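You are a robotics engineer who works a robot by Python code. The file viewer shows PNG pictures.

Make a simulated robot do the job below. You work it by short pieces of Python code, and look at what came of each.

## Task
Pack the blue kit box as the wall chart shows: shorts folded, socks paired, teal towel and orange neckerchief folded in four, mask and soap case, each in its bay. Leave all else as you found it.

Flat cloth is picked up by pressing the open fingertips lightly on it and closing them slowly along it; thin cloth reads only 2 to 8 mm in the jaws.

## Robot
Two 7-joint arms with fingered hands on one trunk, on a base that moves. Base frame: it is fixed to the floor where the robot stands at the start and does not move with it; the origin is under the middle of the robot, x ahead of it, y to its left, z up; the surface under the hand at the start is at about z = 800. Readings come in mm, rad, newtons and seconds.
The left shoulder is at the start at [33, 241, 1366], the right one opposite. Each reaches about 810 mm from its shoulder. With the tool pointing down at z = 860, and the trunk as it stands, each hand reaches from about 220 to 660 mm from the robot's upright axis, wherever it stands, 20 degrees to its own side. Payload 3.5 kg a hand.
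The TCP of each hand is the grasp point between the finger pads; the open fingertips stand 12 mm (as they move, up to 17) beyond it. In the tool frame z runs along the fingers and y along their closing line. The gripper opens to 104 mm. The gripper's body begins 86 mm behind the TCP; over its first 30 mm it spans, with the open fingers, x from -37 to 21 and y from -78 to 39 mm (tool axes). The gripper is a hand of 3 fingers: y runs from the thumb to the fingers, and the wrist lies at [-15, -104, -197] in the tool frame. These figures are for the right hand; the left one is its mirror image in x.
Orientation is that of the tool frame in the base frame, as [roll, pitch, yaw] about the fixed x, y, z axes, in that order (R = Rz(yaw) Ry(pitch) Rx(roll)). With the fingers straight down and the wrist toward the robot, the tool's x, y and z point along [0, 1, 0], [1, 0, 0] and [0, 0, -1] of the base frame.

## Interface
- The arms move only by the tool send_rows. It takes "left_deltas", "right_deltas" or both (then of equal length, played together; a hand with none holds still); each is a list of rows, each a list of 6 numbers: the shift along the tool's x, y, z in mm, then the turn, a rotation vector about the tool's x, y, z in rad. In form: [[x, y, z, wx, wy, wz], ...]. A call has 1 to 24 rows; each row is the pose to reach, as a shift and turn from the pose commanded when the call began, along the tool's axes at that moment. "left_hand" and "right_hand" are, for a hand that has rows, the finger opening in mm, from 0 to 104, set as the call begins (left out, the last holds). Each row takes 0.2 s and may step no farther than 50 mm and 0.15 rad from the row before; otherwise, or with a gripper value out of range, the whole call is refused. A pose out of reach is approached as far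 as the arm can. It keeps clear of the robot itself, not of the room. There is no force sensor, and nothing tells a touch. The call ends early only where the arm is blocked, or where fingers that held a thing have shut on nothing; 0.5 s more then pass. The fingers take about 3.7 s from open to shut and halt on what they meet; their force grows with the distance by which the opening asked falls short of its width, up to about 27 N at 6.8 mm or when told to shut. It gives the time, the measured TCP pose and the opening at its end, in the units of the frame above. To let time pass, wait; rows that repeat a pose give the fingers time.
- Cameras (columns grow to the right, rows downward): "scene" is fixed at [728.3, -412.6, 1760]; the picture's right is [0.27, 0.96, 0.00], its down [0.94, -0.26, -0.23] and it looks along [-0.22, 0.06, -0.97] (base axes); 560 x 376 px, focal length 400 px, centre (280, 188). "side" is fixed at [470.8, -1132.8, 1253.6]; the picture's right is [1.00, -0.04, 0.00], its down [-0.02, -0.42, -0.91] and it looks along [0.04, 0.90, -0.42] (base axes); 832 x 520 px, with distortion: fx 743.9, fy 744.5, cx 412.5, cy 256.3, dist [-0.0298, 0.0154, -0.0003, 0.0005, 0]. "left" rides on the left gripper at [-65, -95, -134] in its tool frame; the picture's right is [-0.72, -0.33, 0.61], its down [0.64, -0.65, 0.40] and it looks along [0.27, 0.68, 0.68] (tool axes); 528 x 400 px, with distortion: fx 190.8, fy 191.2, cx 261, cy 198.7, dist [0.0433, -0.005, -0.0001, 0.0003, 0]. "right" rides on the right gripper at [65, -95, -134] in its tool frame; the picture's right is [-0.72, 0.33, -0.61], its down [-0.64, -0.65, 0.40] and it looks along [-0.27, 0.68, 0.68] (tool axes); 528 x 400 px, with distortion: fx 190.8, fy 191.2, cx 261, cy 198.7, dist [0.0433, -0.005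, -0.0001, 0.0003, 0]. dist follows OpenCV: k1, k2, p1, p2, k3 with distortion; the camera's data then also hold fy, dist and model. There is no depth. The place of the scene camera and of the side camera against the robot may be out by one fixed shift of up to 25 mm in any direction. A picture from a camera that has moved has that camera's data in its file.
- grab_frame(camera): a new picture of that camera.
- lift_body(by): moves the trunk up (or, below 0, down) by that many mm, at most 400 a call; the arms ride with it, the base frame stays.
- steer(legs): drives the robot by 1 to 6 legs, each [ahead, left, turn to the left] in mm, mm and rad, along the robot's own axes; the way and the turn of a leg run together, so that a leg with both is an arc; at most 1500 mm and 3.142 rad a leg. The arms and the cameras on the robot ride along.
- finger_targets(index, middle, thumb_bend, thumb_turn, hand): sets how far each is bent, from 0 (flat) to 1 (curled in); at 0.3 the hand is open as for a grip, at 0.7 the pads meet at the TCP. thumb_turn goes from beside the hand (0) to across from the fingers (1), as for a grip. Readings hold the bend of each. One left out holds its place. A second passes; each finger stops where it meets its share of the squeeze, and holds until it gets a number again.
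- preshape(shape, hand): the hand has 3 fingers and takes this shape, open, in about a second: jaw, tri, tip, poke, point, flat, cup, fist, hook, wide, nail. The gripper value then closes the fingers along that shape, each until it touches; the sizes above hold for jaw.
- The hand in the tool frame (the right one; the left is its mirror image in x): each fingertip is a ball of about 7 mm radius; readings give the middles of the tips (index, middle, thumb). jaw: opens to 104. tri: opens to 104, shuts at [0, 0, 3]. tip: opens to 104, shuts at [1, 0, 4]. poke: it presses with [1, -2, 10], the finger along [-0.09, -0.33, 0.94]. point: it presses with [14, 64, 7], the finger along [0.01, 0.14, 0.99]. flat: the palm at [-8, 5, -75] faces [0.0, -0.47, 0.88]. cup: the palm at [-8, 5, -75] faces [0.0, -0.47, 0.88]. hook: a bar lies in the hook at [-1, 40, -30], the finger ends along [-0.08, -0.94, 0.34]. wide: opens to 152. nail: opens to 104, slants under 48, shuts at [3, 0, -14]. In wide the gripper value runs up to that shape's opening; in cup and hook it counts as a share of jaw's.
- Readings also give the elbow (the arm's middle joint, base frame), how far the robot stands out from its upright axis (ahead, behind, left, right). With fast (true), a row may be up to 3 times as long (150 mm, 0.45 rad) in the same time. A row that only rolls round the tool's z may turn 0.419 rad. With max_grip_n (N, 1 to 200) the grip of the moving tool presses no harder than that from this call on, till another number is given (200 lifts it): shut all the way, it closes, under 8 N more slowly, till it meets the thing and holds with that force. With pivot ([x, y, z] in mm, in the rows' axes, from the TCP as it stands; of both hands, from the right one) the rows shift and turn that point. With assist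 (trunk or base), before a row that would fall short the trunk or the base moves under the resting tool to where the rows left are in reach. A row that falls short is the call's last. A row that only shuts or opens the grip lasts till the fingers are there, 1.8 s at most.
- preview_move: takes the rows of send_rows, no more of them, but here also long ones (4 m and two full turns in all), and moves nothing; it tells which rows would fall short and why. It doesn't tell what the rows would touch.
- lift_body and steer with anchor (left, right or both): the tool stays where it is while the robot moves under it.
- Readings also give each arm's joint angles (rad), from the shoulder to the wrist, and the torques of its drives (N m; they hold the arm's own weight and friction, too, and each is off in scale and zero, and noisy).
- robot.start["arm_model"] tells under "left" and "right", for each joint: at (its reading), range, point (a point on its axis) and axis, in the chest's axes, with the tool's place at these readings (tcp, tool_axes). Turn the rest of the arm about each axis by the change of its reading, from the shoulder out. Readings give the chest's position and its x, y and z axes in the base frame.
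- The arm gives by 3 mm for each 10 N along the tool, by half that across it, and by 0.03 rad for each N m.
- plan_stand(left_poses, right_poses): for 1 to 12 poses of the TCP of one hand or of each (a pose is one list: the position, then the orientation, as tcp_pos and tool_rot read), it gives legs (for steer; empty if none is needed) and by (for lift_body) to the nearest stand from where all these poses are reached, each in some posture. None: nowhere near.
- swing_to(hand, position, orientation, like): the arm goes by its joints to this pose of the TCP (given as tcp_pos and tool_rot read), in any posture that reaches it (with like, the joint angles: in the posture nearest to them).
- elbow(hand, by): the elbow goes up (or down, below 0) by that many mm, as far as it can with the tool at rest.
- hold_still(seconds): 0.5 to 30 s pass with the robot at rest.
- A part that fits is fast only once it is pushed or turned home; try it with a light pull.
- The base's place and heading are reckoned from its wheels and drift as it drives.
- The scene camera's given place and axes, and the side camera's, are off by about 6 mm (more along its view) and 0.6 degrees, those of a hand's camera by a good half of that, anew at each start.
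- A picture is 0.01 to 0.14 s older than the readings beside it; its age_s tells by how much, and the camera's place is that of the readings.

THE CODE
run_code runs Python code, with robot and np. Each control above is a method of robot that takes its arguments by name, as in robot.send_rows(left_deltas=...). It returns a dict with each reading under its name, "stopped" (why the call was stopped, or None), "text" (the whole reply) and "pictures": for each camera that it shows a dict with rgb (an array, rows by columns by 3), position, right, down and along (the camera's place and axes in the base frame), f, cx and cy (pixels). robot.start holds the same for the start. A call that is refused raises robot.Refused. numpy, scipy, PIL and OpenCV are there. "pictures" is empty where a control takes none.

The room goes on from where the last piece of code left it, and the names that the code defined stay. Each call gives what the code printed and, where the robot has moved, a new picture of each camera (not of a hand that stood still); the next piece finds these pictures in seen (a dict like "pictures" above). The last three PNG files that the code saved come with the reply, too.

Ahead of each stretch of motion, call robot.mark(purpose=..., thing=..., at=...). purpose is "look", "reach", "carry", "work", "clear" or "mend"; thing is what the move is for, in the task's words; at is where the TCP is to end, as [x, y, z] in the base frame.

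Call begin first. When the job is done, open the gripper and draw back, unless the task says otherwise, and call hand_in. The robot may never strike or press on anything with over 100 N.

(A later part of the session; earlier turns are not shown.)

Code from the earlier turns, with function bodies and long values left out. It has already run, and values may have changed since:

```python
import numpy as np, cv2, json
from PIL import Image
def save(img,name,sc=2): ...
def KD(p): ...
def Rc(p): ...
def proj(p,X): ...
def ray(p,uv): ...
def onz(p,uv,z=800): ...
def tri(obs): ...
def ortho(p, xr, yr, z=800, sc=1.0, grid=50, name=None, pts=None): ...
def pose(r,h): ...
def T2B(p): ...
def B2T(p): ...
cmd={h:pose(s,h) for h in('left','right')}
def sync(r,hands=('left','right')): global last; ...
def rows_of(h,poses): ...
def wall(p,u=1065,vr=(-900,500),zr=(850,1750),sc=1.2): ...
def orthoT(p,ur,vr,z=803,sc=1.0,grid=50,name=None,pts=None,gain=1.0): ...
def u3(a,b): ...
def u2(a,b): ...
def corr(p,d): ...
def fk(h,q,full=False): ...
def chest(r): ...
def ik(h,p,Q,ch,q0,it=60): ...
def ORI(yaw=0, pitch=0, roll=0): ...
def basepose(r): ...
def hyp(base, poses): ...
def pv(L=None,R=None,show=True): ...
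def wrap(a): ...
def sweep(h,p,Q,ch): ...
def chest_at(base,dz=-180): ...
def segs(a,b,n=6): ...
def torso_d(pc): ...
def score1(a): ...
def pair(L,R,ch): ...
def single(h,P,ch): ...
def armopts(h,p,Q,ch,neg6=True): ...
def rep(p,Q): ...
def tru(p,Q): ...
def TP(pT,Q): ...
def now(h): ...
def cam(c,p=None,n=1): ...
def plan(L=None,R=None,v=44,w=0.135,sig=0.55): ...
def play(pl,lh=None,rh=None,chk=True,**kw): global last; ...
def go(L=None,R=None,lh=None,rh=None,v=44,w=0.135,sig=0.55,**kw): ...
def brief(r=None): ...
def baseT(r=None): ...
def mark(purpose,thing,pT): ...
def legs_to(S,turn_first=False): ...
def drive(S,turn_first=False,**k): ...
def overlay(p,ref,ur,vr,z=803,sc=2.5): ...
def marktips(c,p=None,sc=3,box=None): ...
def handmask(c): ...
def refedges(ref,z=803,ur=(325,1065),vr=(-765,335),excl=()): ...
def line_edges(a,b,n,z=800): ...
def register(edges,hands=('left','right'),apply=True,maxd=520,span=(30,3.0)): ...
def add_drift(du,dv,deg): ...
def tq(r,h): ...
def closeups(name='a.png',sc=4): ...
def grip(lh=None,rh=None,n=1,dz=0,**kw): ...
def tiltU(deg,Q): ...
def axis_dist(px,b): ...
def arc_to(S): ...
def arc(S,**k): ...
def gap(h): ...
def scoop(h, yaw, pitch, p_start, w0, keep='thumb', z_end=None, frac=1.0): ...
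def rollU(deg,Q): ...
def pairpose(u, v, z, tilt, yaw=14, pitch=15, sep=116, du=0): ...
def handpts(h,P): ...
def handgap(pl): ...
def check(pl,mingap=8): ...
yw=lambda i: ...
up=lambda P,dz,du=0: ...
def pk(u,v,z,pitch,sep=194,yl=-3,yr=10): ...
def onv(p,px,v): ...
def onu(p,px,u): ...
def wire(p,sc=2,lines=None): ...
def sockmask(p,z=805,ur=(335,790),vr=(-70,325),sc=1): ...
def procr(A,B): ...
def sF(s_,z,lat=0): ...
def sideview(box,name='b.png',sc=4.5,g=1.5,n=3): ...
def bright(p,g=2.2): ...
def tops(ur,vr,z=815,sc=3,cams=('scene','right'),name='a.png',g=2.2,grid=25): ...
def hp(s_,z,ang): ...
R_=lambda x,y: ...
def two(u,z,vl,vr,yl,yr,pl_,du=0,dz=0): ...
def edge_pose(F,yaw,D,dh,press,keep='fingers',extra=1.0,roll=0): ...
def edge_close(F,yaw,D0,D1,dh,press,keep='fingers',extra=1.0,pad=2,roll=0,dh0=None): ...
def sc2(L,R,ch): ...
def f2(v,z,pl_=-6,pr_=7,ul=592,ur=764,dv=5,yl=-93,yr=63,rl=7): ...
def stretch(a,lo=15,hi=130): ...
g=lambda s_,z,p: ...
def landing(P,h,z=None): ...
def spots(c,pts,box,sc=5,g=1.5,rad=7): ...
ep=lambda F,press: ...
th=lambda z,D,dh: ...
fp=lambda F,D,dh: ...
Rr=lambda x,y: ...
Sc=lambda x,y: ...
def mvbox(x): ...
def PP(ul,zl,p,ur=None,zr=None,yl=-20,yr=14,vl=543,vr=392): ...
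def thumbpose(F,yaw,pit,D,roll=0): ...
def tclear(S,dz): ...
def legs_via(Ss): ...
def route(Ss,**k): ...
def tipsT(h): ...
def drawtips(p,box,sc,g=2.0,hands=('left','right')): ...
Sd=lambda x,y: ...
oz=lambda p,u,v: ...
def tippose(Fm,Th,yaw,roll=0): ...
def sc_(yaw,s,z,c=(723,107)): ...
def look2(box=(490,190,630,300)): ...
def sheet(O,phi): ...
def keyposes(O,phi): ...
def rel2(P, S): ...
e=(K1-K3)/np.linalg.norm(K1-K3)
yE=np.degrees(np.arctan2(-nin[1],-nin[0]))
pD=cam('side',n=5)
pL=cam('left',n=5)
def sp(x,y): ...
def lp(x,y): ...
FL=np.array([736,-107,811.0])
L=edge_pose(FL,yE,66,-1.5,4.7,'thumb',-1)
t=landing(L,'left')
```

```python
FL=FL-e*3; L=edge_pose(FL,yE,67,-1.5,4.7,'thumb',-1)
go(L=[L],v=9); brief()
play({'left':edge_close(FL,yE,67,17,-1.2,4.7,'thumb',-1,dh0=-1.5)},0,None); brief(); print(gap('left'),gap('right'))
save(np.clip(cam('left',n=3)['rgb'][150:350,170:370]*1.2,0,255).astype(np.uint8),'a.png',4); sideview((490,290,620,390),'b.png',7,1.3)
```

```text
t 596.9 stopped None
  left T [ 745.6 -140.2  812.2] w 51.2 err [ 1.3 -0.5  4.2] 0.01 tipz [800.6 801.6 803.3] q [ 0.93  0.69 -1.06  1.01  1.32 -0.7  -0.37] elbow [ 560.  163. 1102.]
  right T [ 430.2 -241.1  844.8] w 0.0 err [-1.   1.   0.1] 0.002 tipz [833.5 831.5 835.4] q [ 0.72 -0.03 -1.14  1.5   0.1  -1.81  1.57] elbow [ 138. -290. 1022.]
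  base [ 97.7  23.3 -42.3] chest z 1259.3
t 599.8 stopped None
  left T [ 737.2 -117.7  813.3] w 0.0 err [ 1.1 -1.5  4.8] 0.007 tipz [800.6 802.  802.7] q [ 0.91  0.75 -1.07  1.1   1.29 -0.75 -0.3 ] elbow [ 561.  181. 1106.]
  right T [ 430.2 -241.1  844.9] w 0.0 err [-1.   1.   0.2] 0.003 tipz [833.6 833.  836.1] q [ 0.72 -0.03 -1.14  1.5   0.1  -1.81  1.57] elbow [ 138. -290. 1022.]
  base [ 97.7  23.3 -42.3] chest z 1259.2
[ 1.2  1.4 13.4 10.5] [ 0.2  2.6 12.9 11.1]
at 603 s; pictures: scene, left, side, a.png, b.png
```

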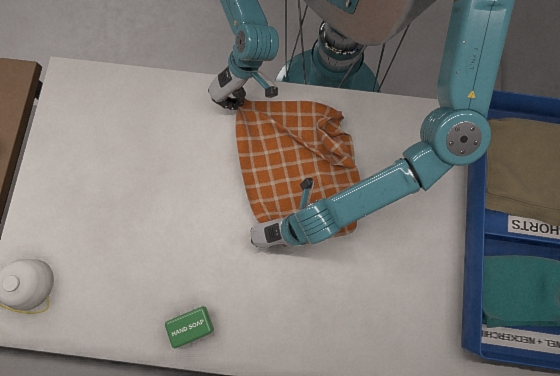

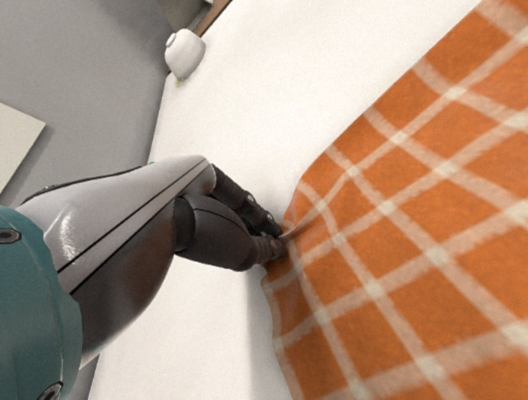

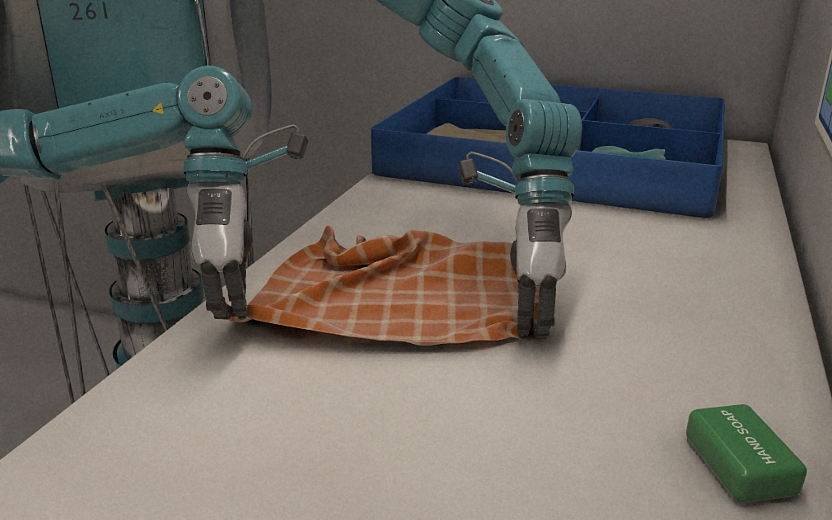

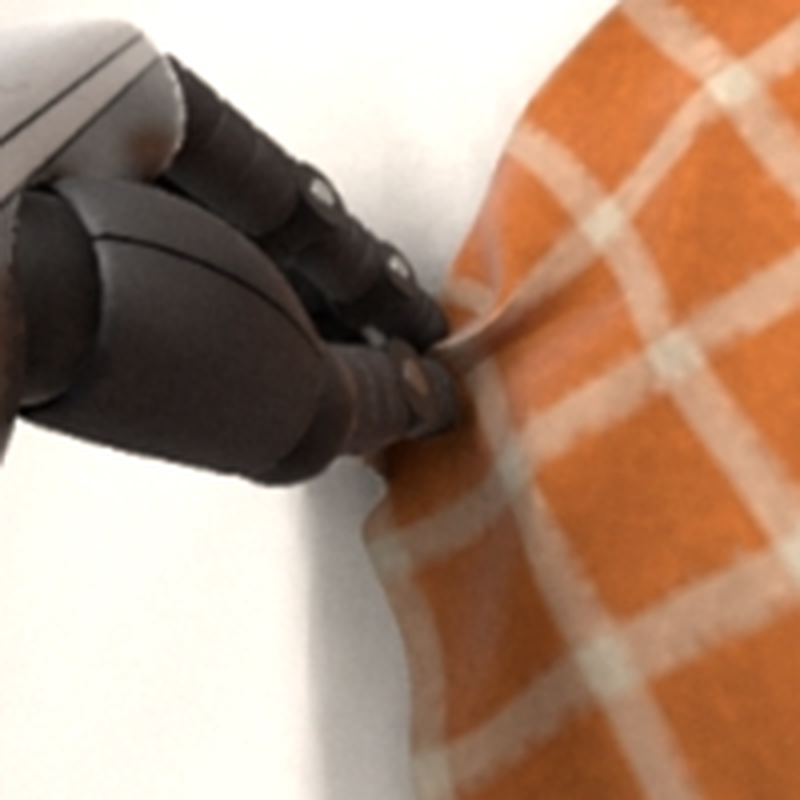

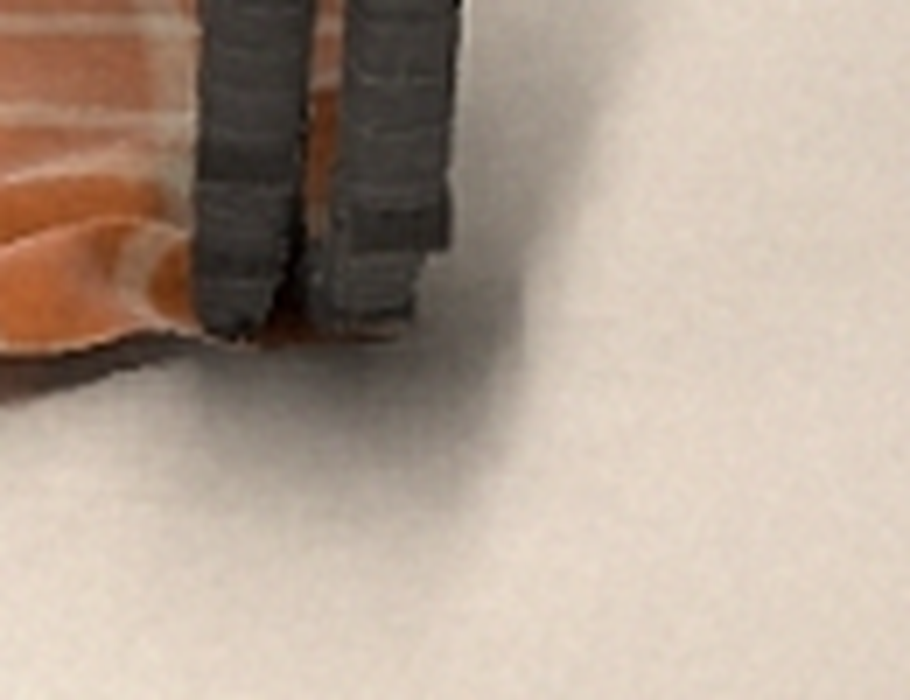

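```python
mark('work','orange neckerchief',[580,-190,1240])
YE=yE
def pairpose(c,yaw,half=167,pit=0,toe=0,dzl=0,dul=0):
    a=np.radians(yaw); l=np.array([-np.sin(a),np.cos(a),0]); f=np.array([np.cos(a),np.sin(a),0]); c=np.array(c,float)
    return TP(c+l*half+[0,0,dzl]+f*dul,ORI(yaw-toe,pit)),TP(c-l*half,ORI(yaw+toe,pit))
A=pairpose([578,-165,900],-67,166,5)
go(L=[up(cmd['left'],20),A[0]],R=[up(cmd['right'],5),A[1]],v=[12,26]); brief(); print(gap('left'),gap('right'))
closeups('a.png',4)
```

```text
t 605.8 stopped None
  left T [ 731.1 -100.   899.9] w 0.0 err [ 0.3  0.1 -0.1] 0.002 tipz [889.  888.  888.3] q [ 0.88  1.04 -1.04  1.54  1.22 -0.66 -0.01] elbow [ 565.  257. 1145.]
  right T [ 424.7 -228.9  900.5] w 0.0 err [-0.5  0.9  0.5] 0.005 tipz [890.2 889.  889.3] q [ 0.83 -0.03 -1.36  1.69 -0.01 -2.    1.68] elbow [ 153. -303. 1039.]
  base [ 97.7  23.2 -42.3] chest z 1258.5
[-0.3  2.  12.5 11.3] [ 0.2  2.6 12.9 11.1]
at 606 s; pictures: scene, right, left, side, a.png
```

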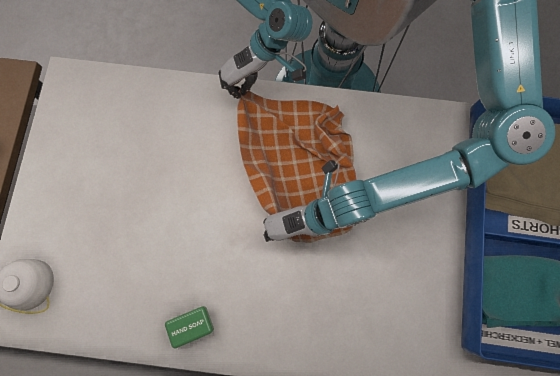

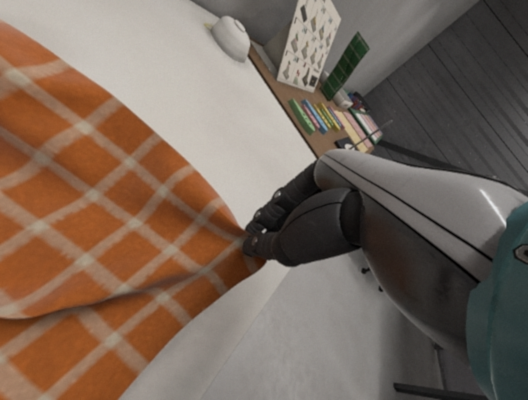

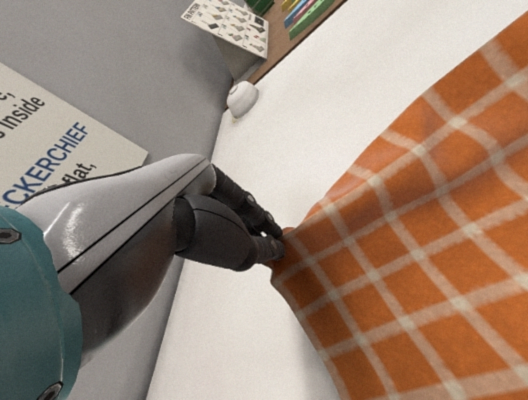

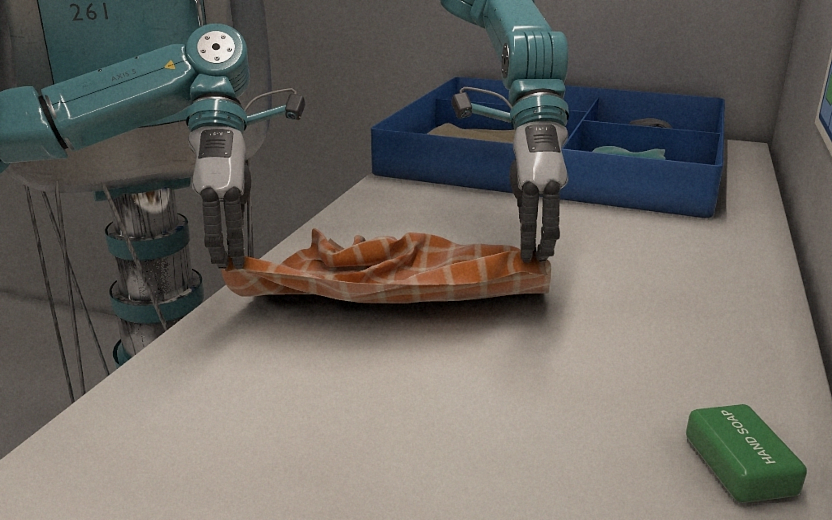

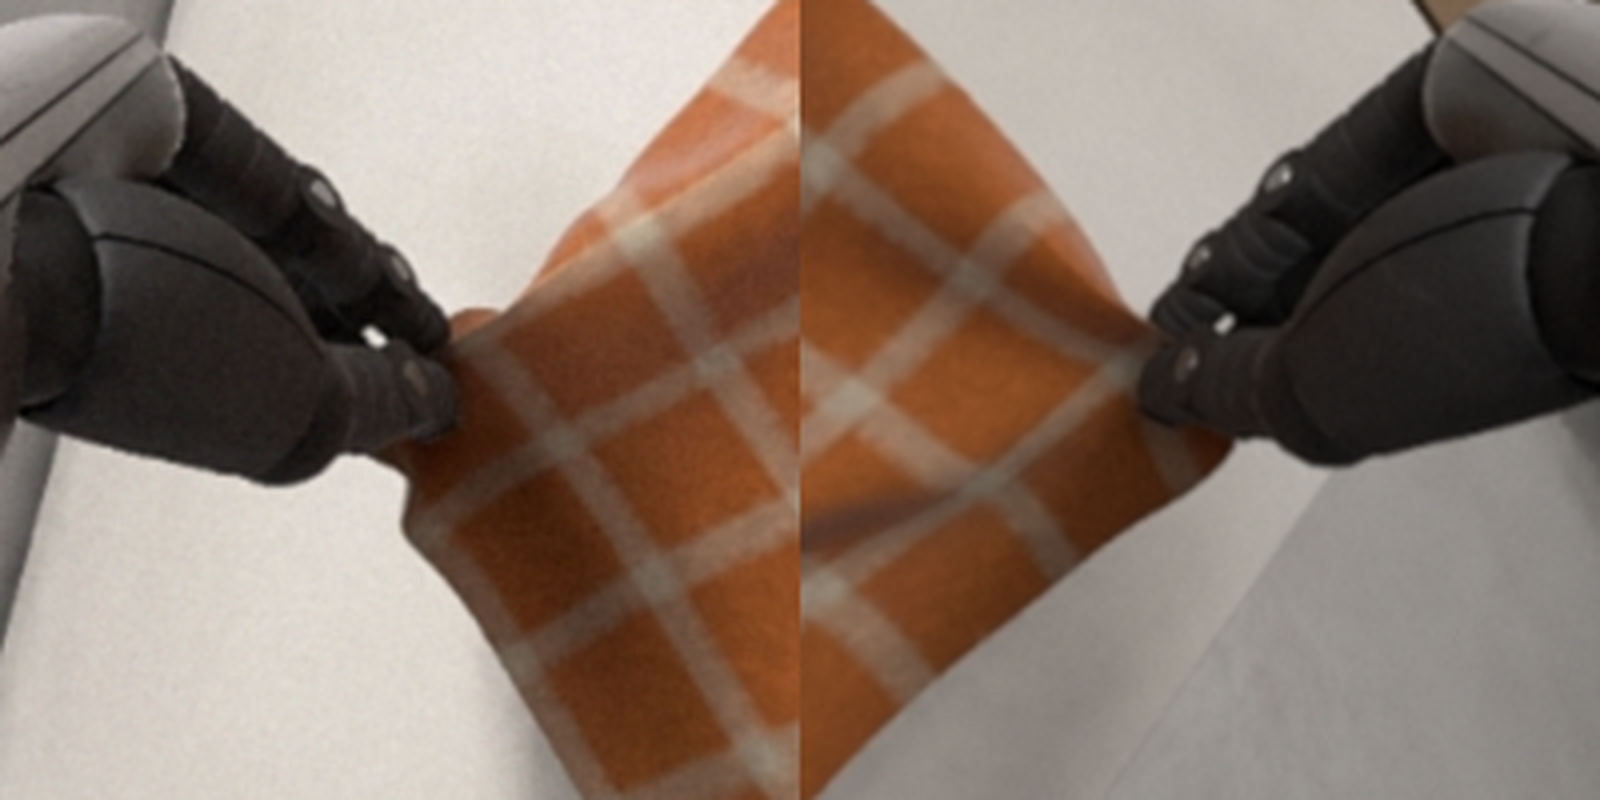

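```python
S2=(45,20,0)
B1=pairpose([565,-175,1040],-60,167,22); B2=pairpose([535,-255,1215],-44,168,38)
pl=plan([B1[0],B2[0]],[B1[1],B2[1]],v=38); print(check(pl),handgap(pl).min())
for dz in(-110,-130,-150):
    ch=chest_at(S2,dz)
    print(dz,[sc2(*pairpose([u,15,z],0,168,p),ch)[0] for u,z,p in((540,1260,40),(790,1165,50),(790,1165,40),(600,1000,30),(400,830,15),(400,830,5),(545,950,15),(705,822,8),(705,822,0))])
```

```text
True 161.67320474277852
-110 [13, 133, 131, 84, 54, 51, 72, 111, 67]
-130 [16, 134, 131, 74, 39, 36, 62, 113, 103]
-150 [20, 135, 132, 65, 24, 22, 53, 113, 116]
at 606 s; pictures: scene, side
```

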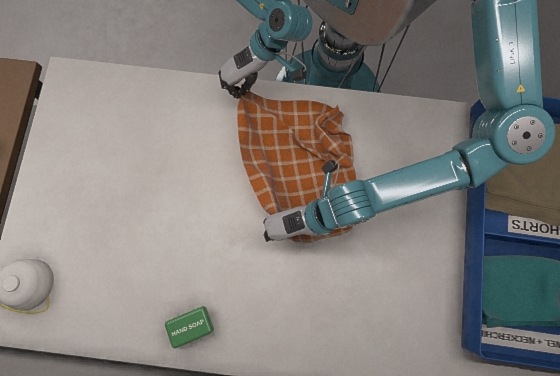

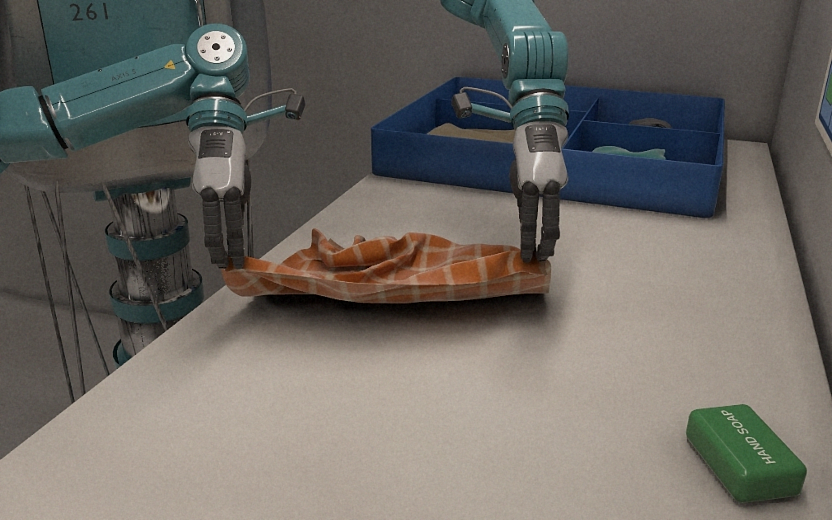

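```python
B1=pairpose([578,-190,1040],-60,167,22); B2=pairpose([575,-285,1215],-44,168,42)
go([B1[0],B2[0]],[B1[1],B2[1]],v=38); print(gap('left'),gap('right'))
r=arc((45,10,0)); add_drift(0,0,1.1); brief(); print(gap('left'),gap('right'))
pS=cam('scene',n=2); pD=cam('side',n=2)
save(drawtips(pD,(200,0,620,400),2,1.4),'b.png',1)
```

```text
[ 0.6  2.7 13.3 12.7] [-0.1  2.6 12.7 10. ]
t 611.4 stopped None
  left T [ 611.9  269.4 1214.7] w 0.0 err [0. 0. 0.] 0.0 tipz [1206.4 1205.3 1197.5] q [ 1.03  1.02 -0.68  2.23  0.39 -1.19  0.97] elbow [ 255.  497. 1171.]
  right T [ 601.1  -66.9 1214.7] w 0.0 err [0. 0. 0.] 0.0 tipz [1206.6 1205.8 1199. ] q [ 2.1   0.46 -1.9   2.13  0.46 -1.53  1.87] elbow [ 358. -343. 1367.]
  base [48.3  7.5 -0.1] chest z 1257.8
[ 0.6  3.  13.6 12.4] [-0.1  3.  12.7 12.2]
at 613 s; pictures: scene, right, left, side, b.png
```

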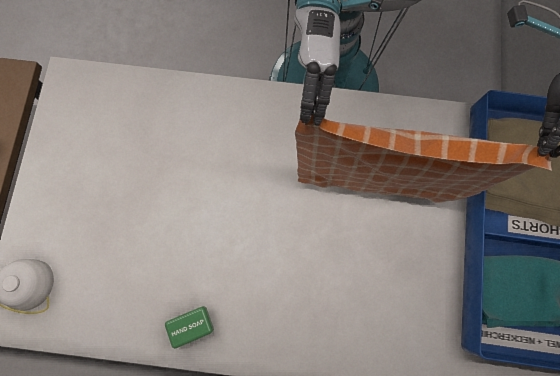

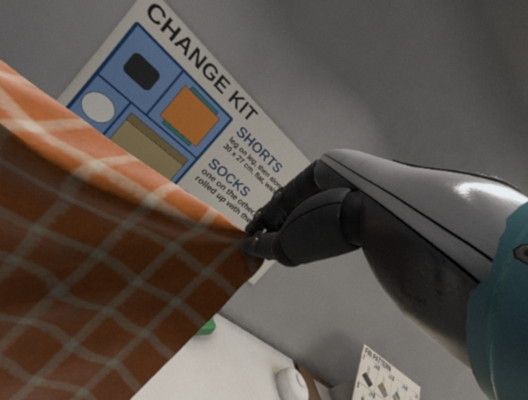

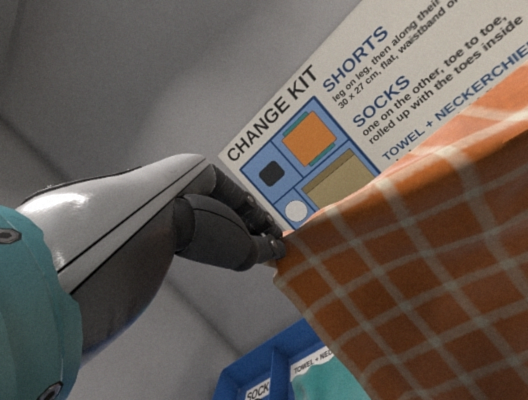

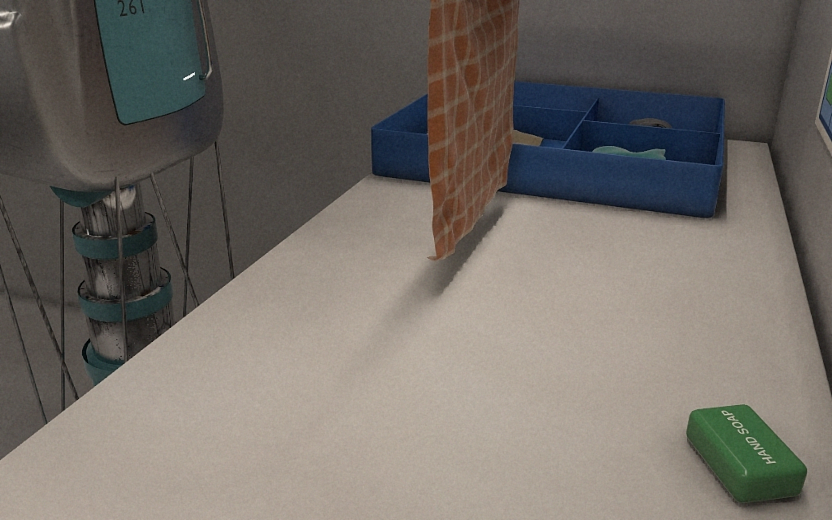

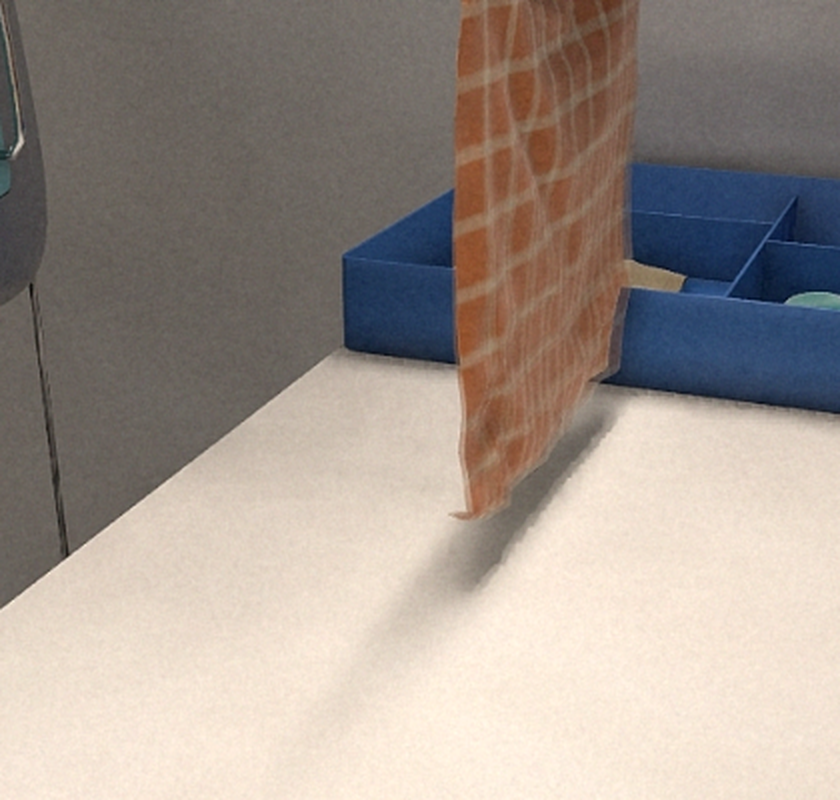

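```python
mark('work','orange neckerchief',[660,20,1250])
C=pairpose([660,20,1250],0,167,45)
go([C[0]],[C[1]],v=36)
seq=[(38,14),(-36,-14),(38,14),(-36,-14),(38,14),(-30,-10),(0,0),(0,0)]
pl={'left':[up(C[0],a,b_) for a,b_ in seq],'right':[up(C[1],a,b_) for a,b_ in seq]}
play(pl,fast=True); robot.hold_still(seconds=1.0); brief(); print(gap('left'),gap('right'))
sideview((380,0,620,330),'a.png',3,1.4,2)
pS=cam('scene',n=2); save(bright(pS,1.6)['rgb'][100:260,230:560],'b.png',4)
```

```text
t 617.6 stopped None
  left T [ 659.2  187.  1250.4] w 0.0 err [-0.8 -0.   0.4] 0.004 tipz [1242.4 1241.2 1232.9] q [ 1.23  0.65 -0.82  2.04  0.19 -1.36  0.95] elbow [ 338.  415. 1169.]
  right T [ 659.5 -146.5 1250.4] w 0.0 err [-0.5  0.5  0.4] 0.003 tipz [1242.6 1240.1 1234.5] q [ 2.14  0.71 -1.95  2.01  0.38 -1.18  1.72] elbow [ 322. -409. 1361.]
  base [48.2  7.6 -0.1] chest z 1258.6
[ 0.6  3.  13.6 12.4] [-0.1  1.9 12.7  9.8]
at 619 s; pictures: scene, right, left, side, a.png, b.png
```

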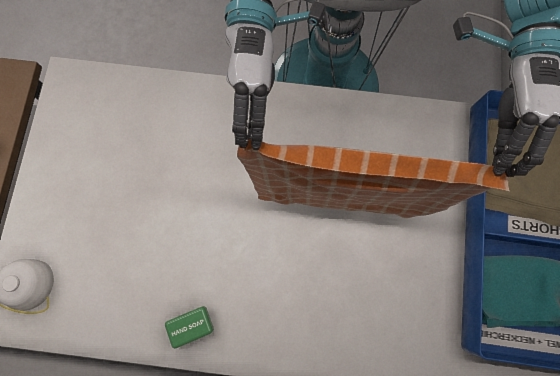

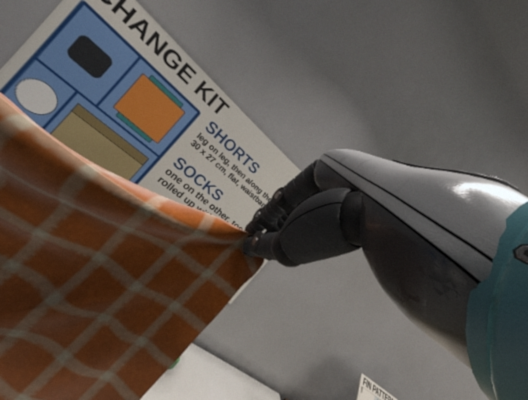

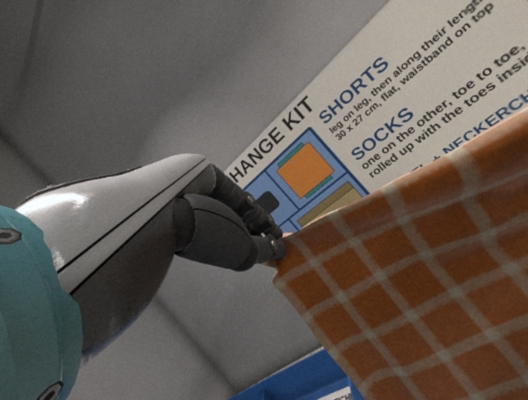

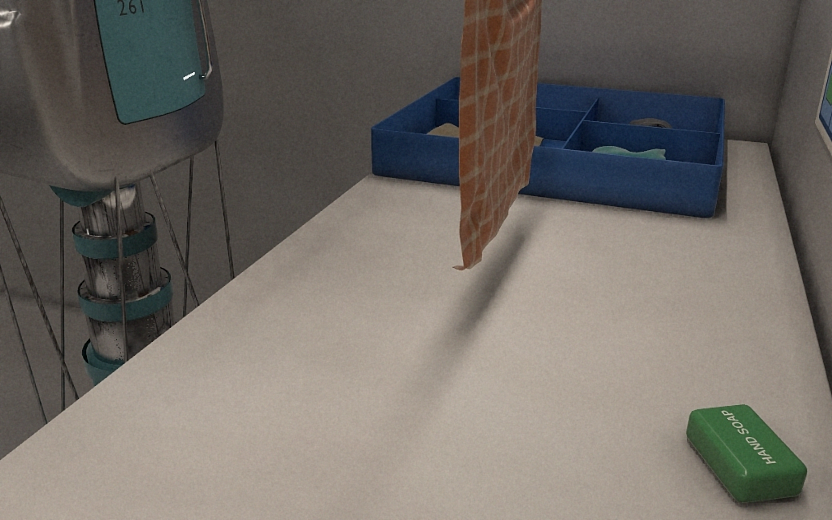

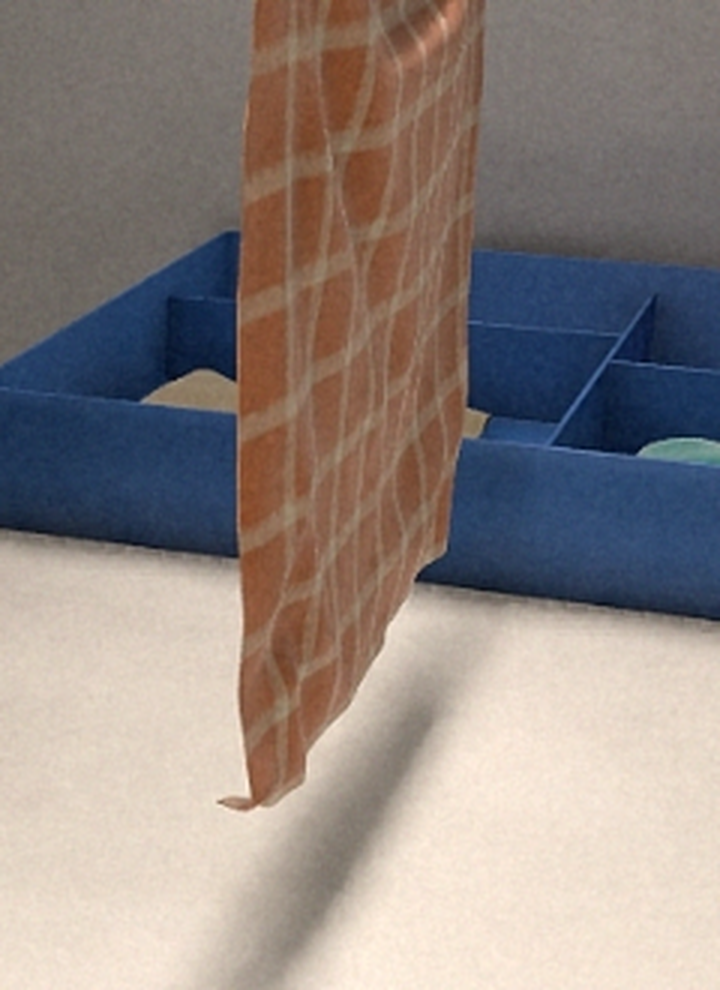

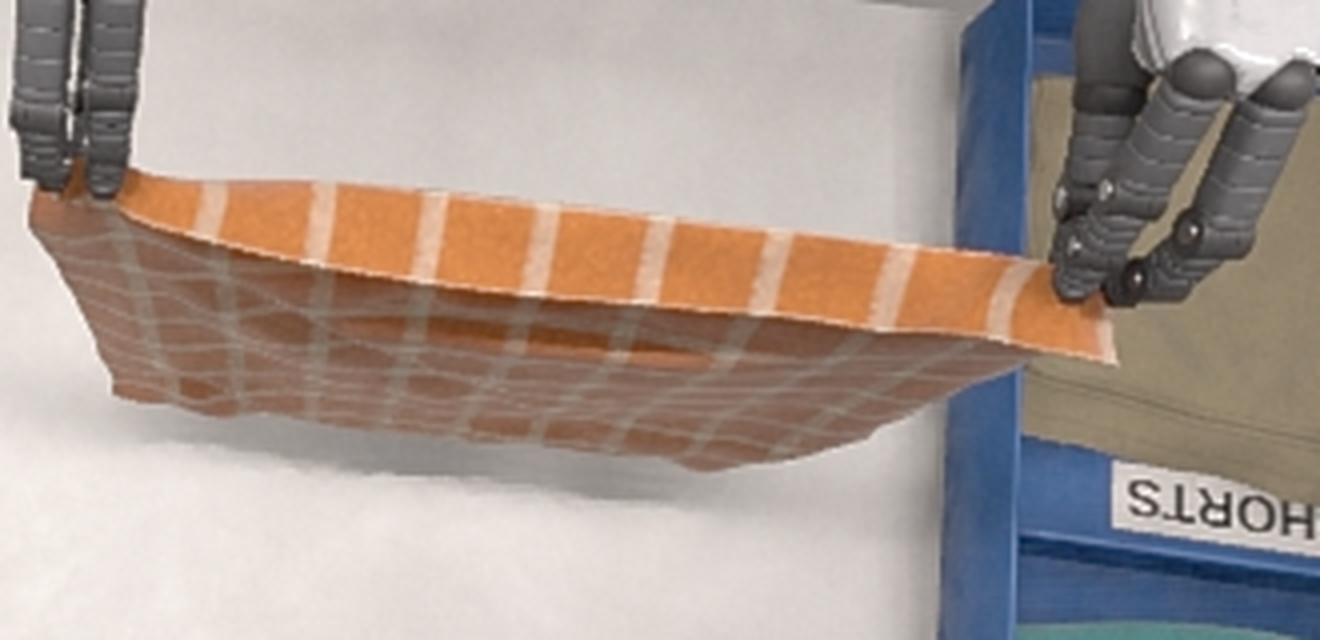

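```python
pD=cam('side',n=3)
print(onv(pD,np.array([[380+255/3-.5,805/3-.5]]),-160).round(1), onv(pD,np.array([[380+446/3-.5,550/3-.5]]),212).round(1))
for t in tipsT('left'),tipsT('right'): print(t.round(1))
```

```text
[ 672.6 -160.   895.5] [664.7 212.  867.8]
[[ 664.2  181.  1249.4]
 [ 663.7  197.9 1248.2]
 [ 654.4  186.3 1239.9]]
[[ 665.4 -139.8 1249.6]
 [ 663.8 -157.7 1247.1]
 [ 655.6 -145.3 1241.5]]
at 619 s; pictures: none, as the robot has not moved
```

```python
mark('work','orange neckerchief',[392,15,828])
W=[(790,1200,50),(785,1172,50),(750,1148,48),(575,1000,32),(425,858,17),(392,828,14)]
Ps=[pairpose([u,15,z],0,168,p) for u,z,p in W]
pl=plan([p[0] for p in Ps],[p[1] for p in Ps],v=[34,14,16,26,26,16]); print(len(pl['left']),check(pl))
play(pl); brief(); print(gap('left'),gap('right'))
tops((340,840),(-230,270),803,1.9,('scene',),'a.png',1.5,25); sideview((200,180,620,380),'b.png',3.5,1.3)
```

```text
30 True
t 626.9 stopped None
  left T [391.2 183.  827.9] w 0.0 err [-0.8  0.  -0.1] 0.003 tipz [817.4 816.7 815. ] q [ 0.21  0.83 -1.14  2.25 -0.45 -1.27  1.4 ] elbow [ 139.  455. 1037.]
  right T [ 391.9 -153.2  829. ] w 0.0 err [-0.1 -0.2  1. ] 0.003 tipz [818.3 818.1 816.4] q [ 1.1   0.73 -2.15  2.24 -0.27 -1.54  2.01] elbow [ 294. -416. 1116.]
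  base [48.2  7.6 -0.1] chest z 1258.3
[-0.8  2.2 12.2 11. ] [-0.1  2.4 12.7 10.8]
at 629 s; pictures: scene, right, left, side, a.png, b.png
```

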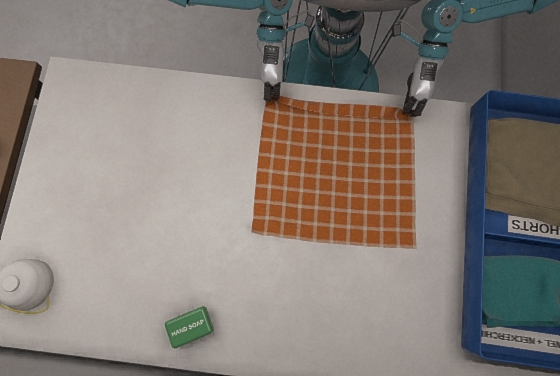

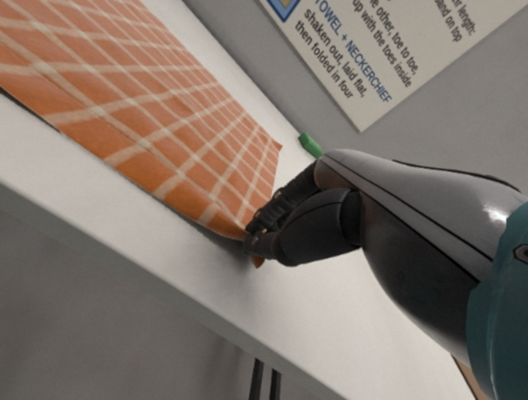

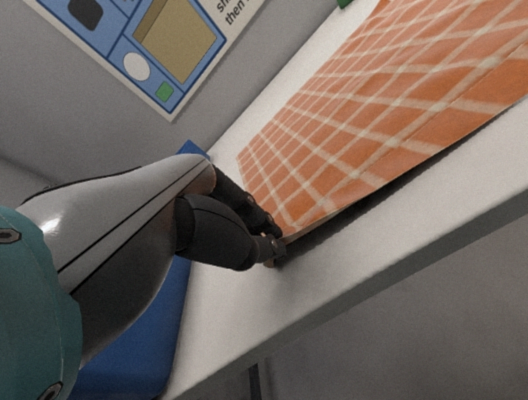

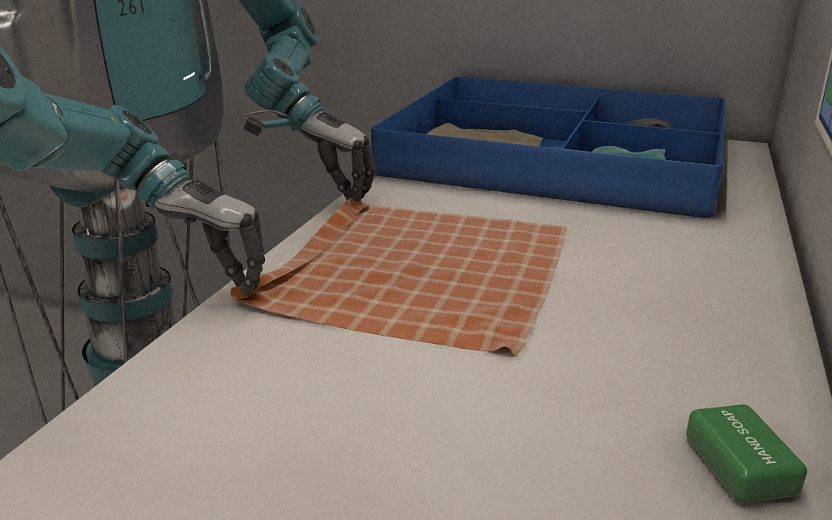

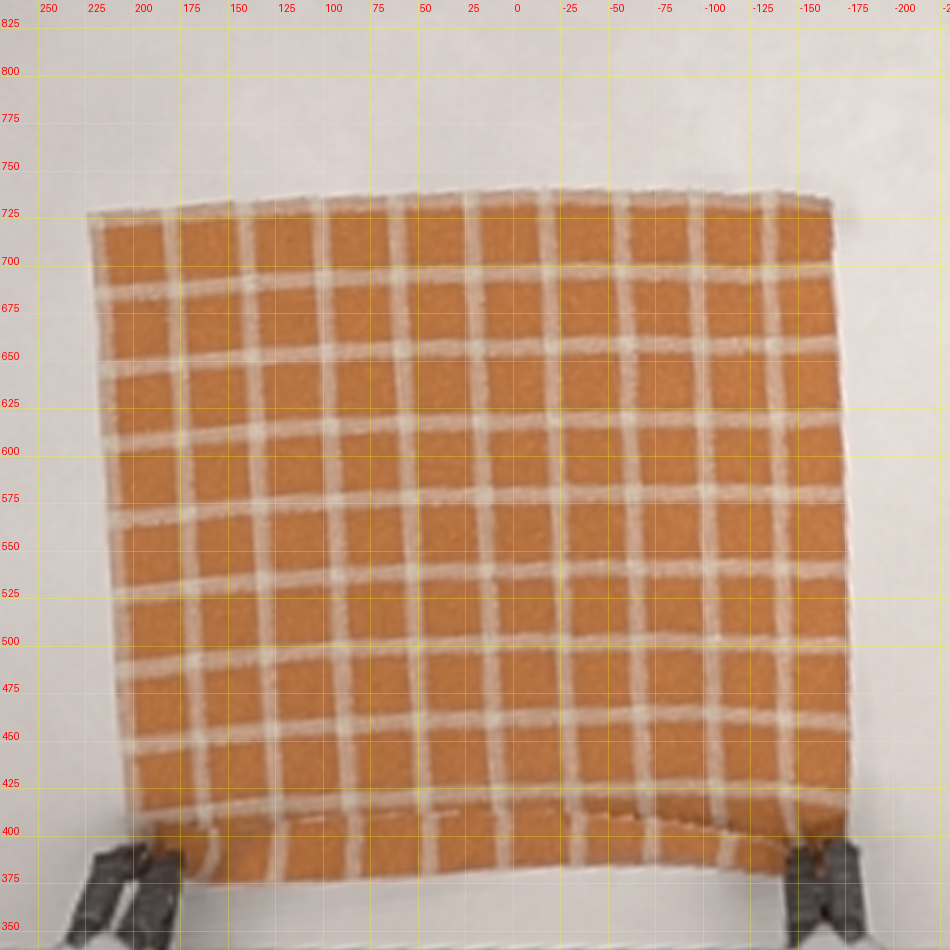

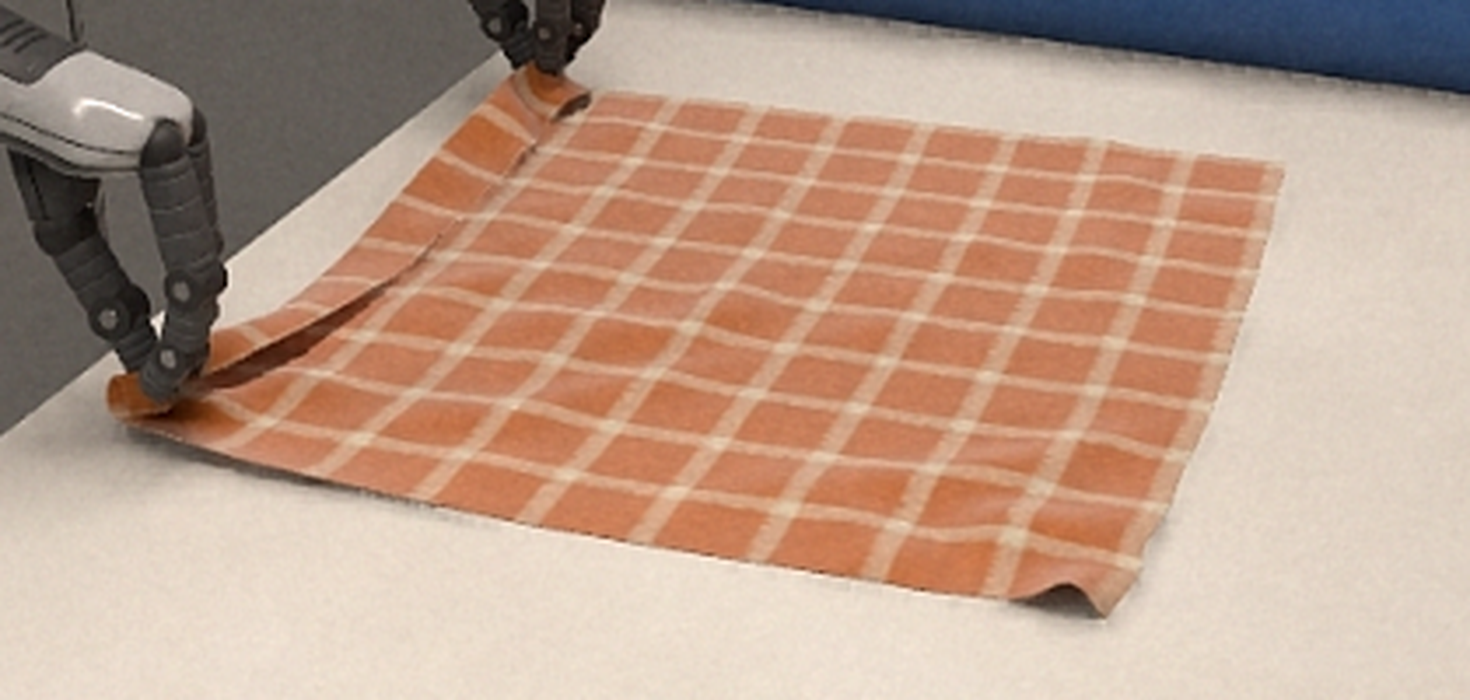

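```python
def F1(s,h,p,t):
    vl=183+(200-183)*t; vr=-153+(-143+153)*t
    return TP([532+s,vl,812+h],ORI(2*t,p)),TP([541+s*1.05,vr,812+h*1.04],ORI(2*t,p))
mark('work','orange neckerchief',[698,28,824])
Ps=[F1(-95,85,16,.17),F1(-10,138,20,.45),F1(50,125,22,.65),F1(100,92,22,.82)]
go([p[0] for p in Ps],[p[1] for p in Ps],v=22); brief(); print(gap('left'),gap('right'))
tops((480,800),(-230,270),803,2.2,('scene',),'a.png',1.5,25); sideview((340,150,620,380),'b.png',4,1.3)
```

```text
t 633.6 stopped None
  left T [632.  197.5 904. ] w 0.0 err [0.  0.5 0. ] 0.003 tipz [894.  893.3 889.6] q [ 0.7   0.62 -0.96  1.74 -0.05 -1.03  1.12] elbow [ 262.  405. 1052.]
  right T [ 645.7 -145.1  908. ] w 0.0 err [-0.3 -0.3  0.3] 0.003 tipz [898.  897.4 894.4] q [ 1.4   0.61 -1.89  1.66  0.09 -0.98  1.77] elbow [ 350. -381. 1178.]
  base [48.2  7.6 -0.1] chest z 1257.7
[-0.3  2.4 12.7 11.5] [-0.1  2.4 12.7 10.8]
at 634 s; pictures: scene, right, left, side, a.png, b.png
```

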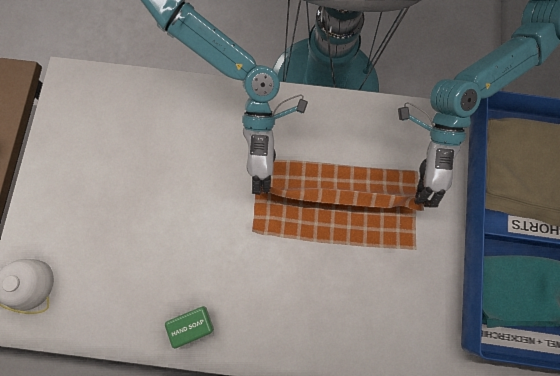

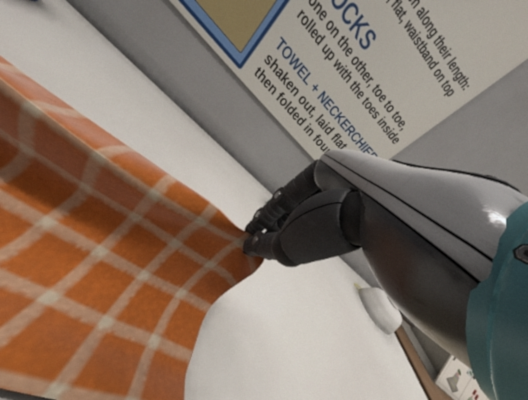

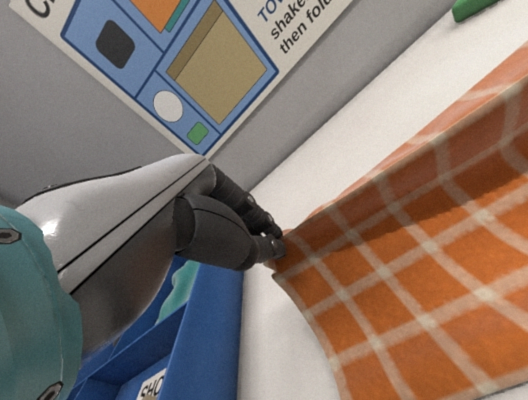

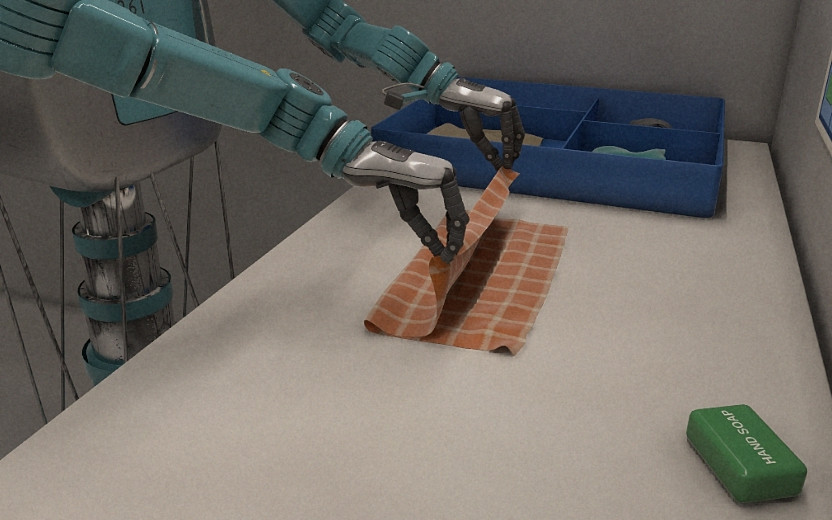

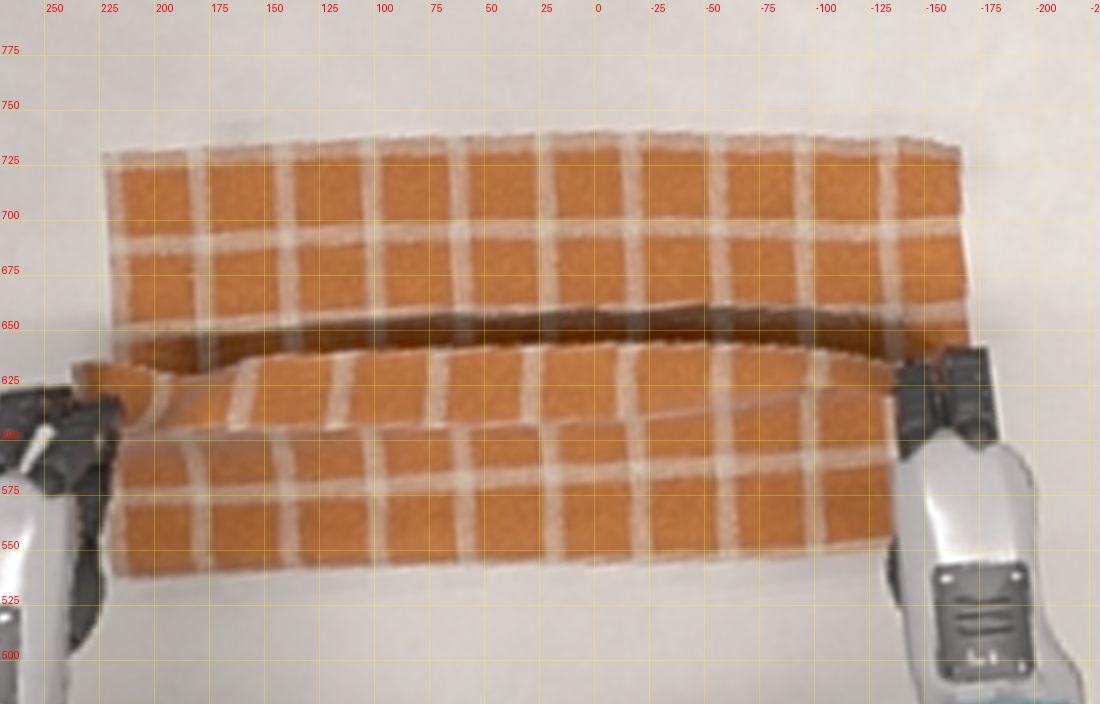

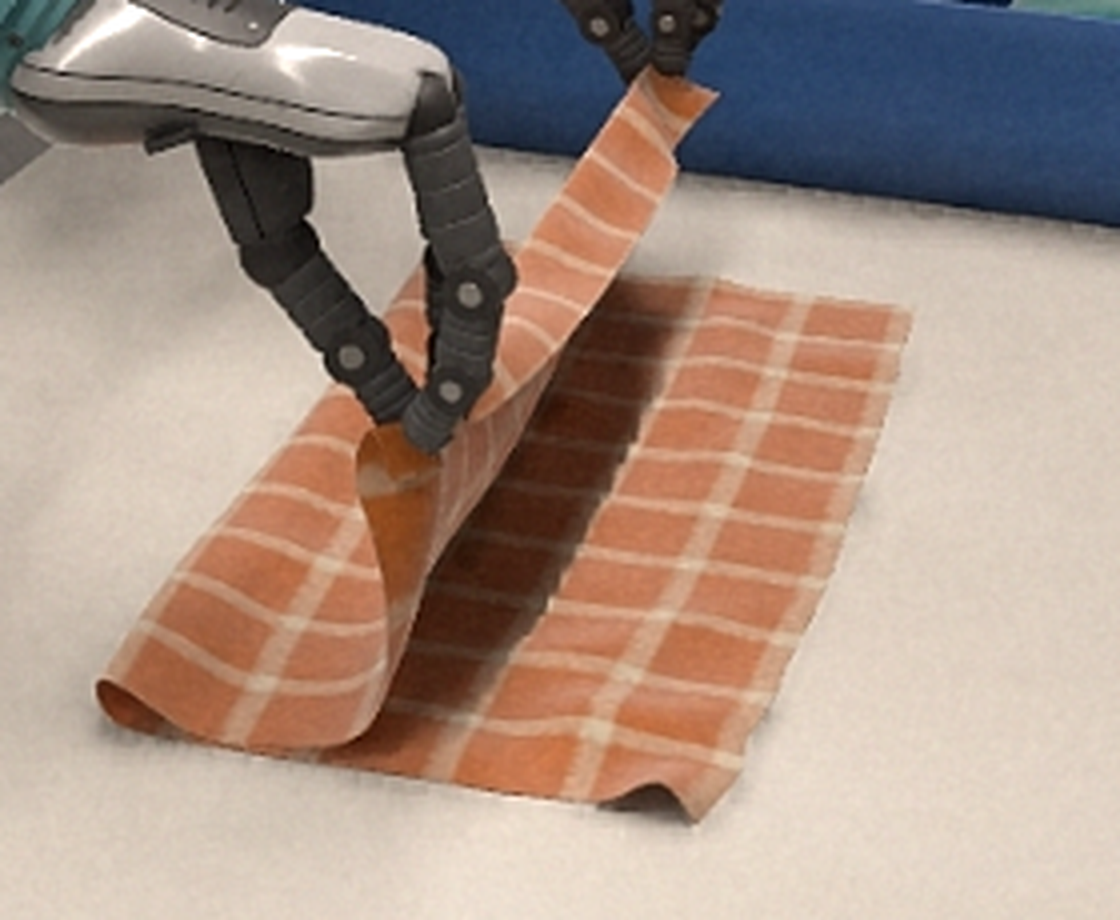

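```python
Ps=[F1(138,54,18,.94),F1(156,32,13,1),F1(157,12,8,1)]
go([p[0] for p in Ps],[p[1] for p in Ps],v=[20,14,9]); brief(); print(gap('left'),gap('right'))
tops((480,800),(-230,270),803,2.2,('scene',),'a.png',1.5,25); sideview((340,170,620,380),'b.png',4,1.3); closeups('c.png',3.5)
```

```text
t 635.8 stopped None
  left T [689.1 199.6 824.1] w 0.0 err [ 0.1 -0.4  0.1] 0.004 tipz [813.3 812.7 812.1] q [ 0.9   0.39 -1.04  1.11  0.28 -0.82  0.9 ] elbow [ 318.  342. 1068.]
  right T [ 706.4 -143.3  825.5] w 0.0 err [ 0.5 -0.3  1. ] 0.003 tipz [814.4 814.3 813.8] q [ 1.36  0.29 -1.98  0.95  0.63 -0.55  1.41] elbow [ 378. -293. 1156.]
  base [48.2  7.6 -0.1] chest z 1257.7
[-0.5  1.9 12.3 11.1] [-0.1  2.4 12.7 10.8]
at 641 s; pictures: scene, right, left, side, a.png, b.png, c.png
```

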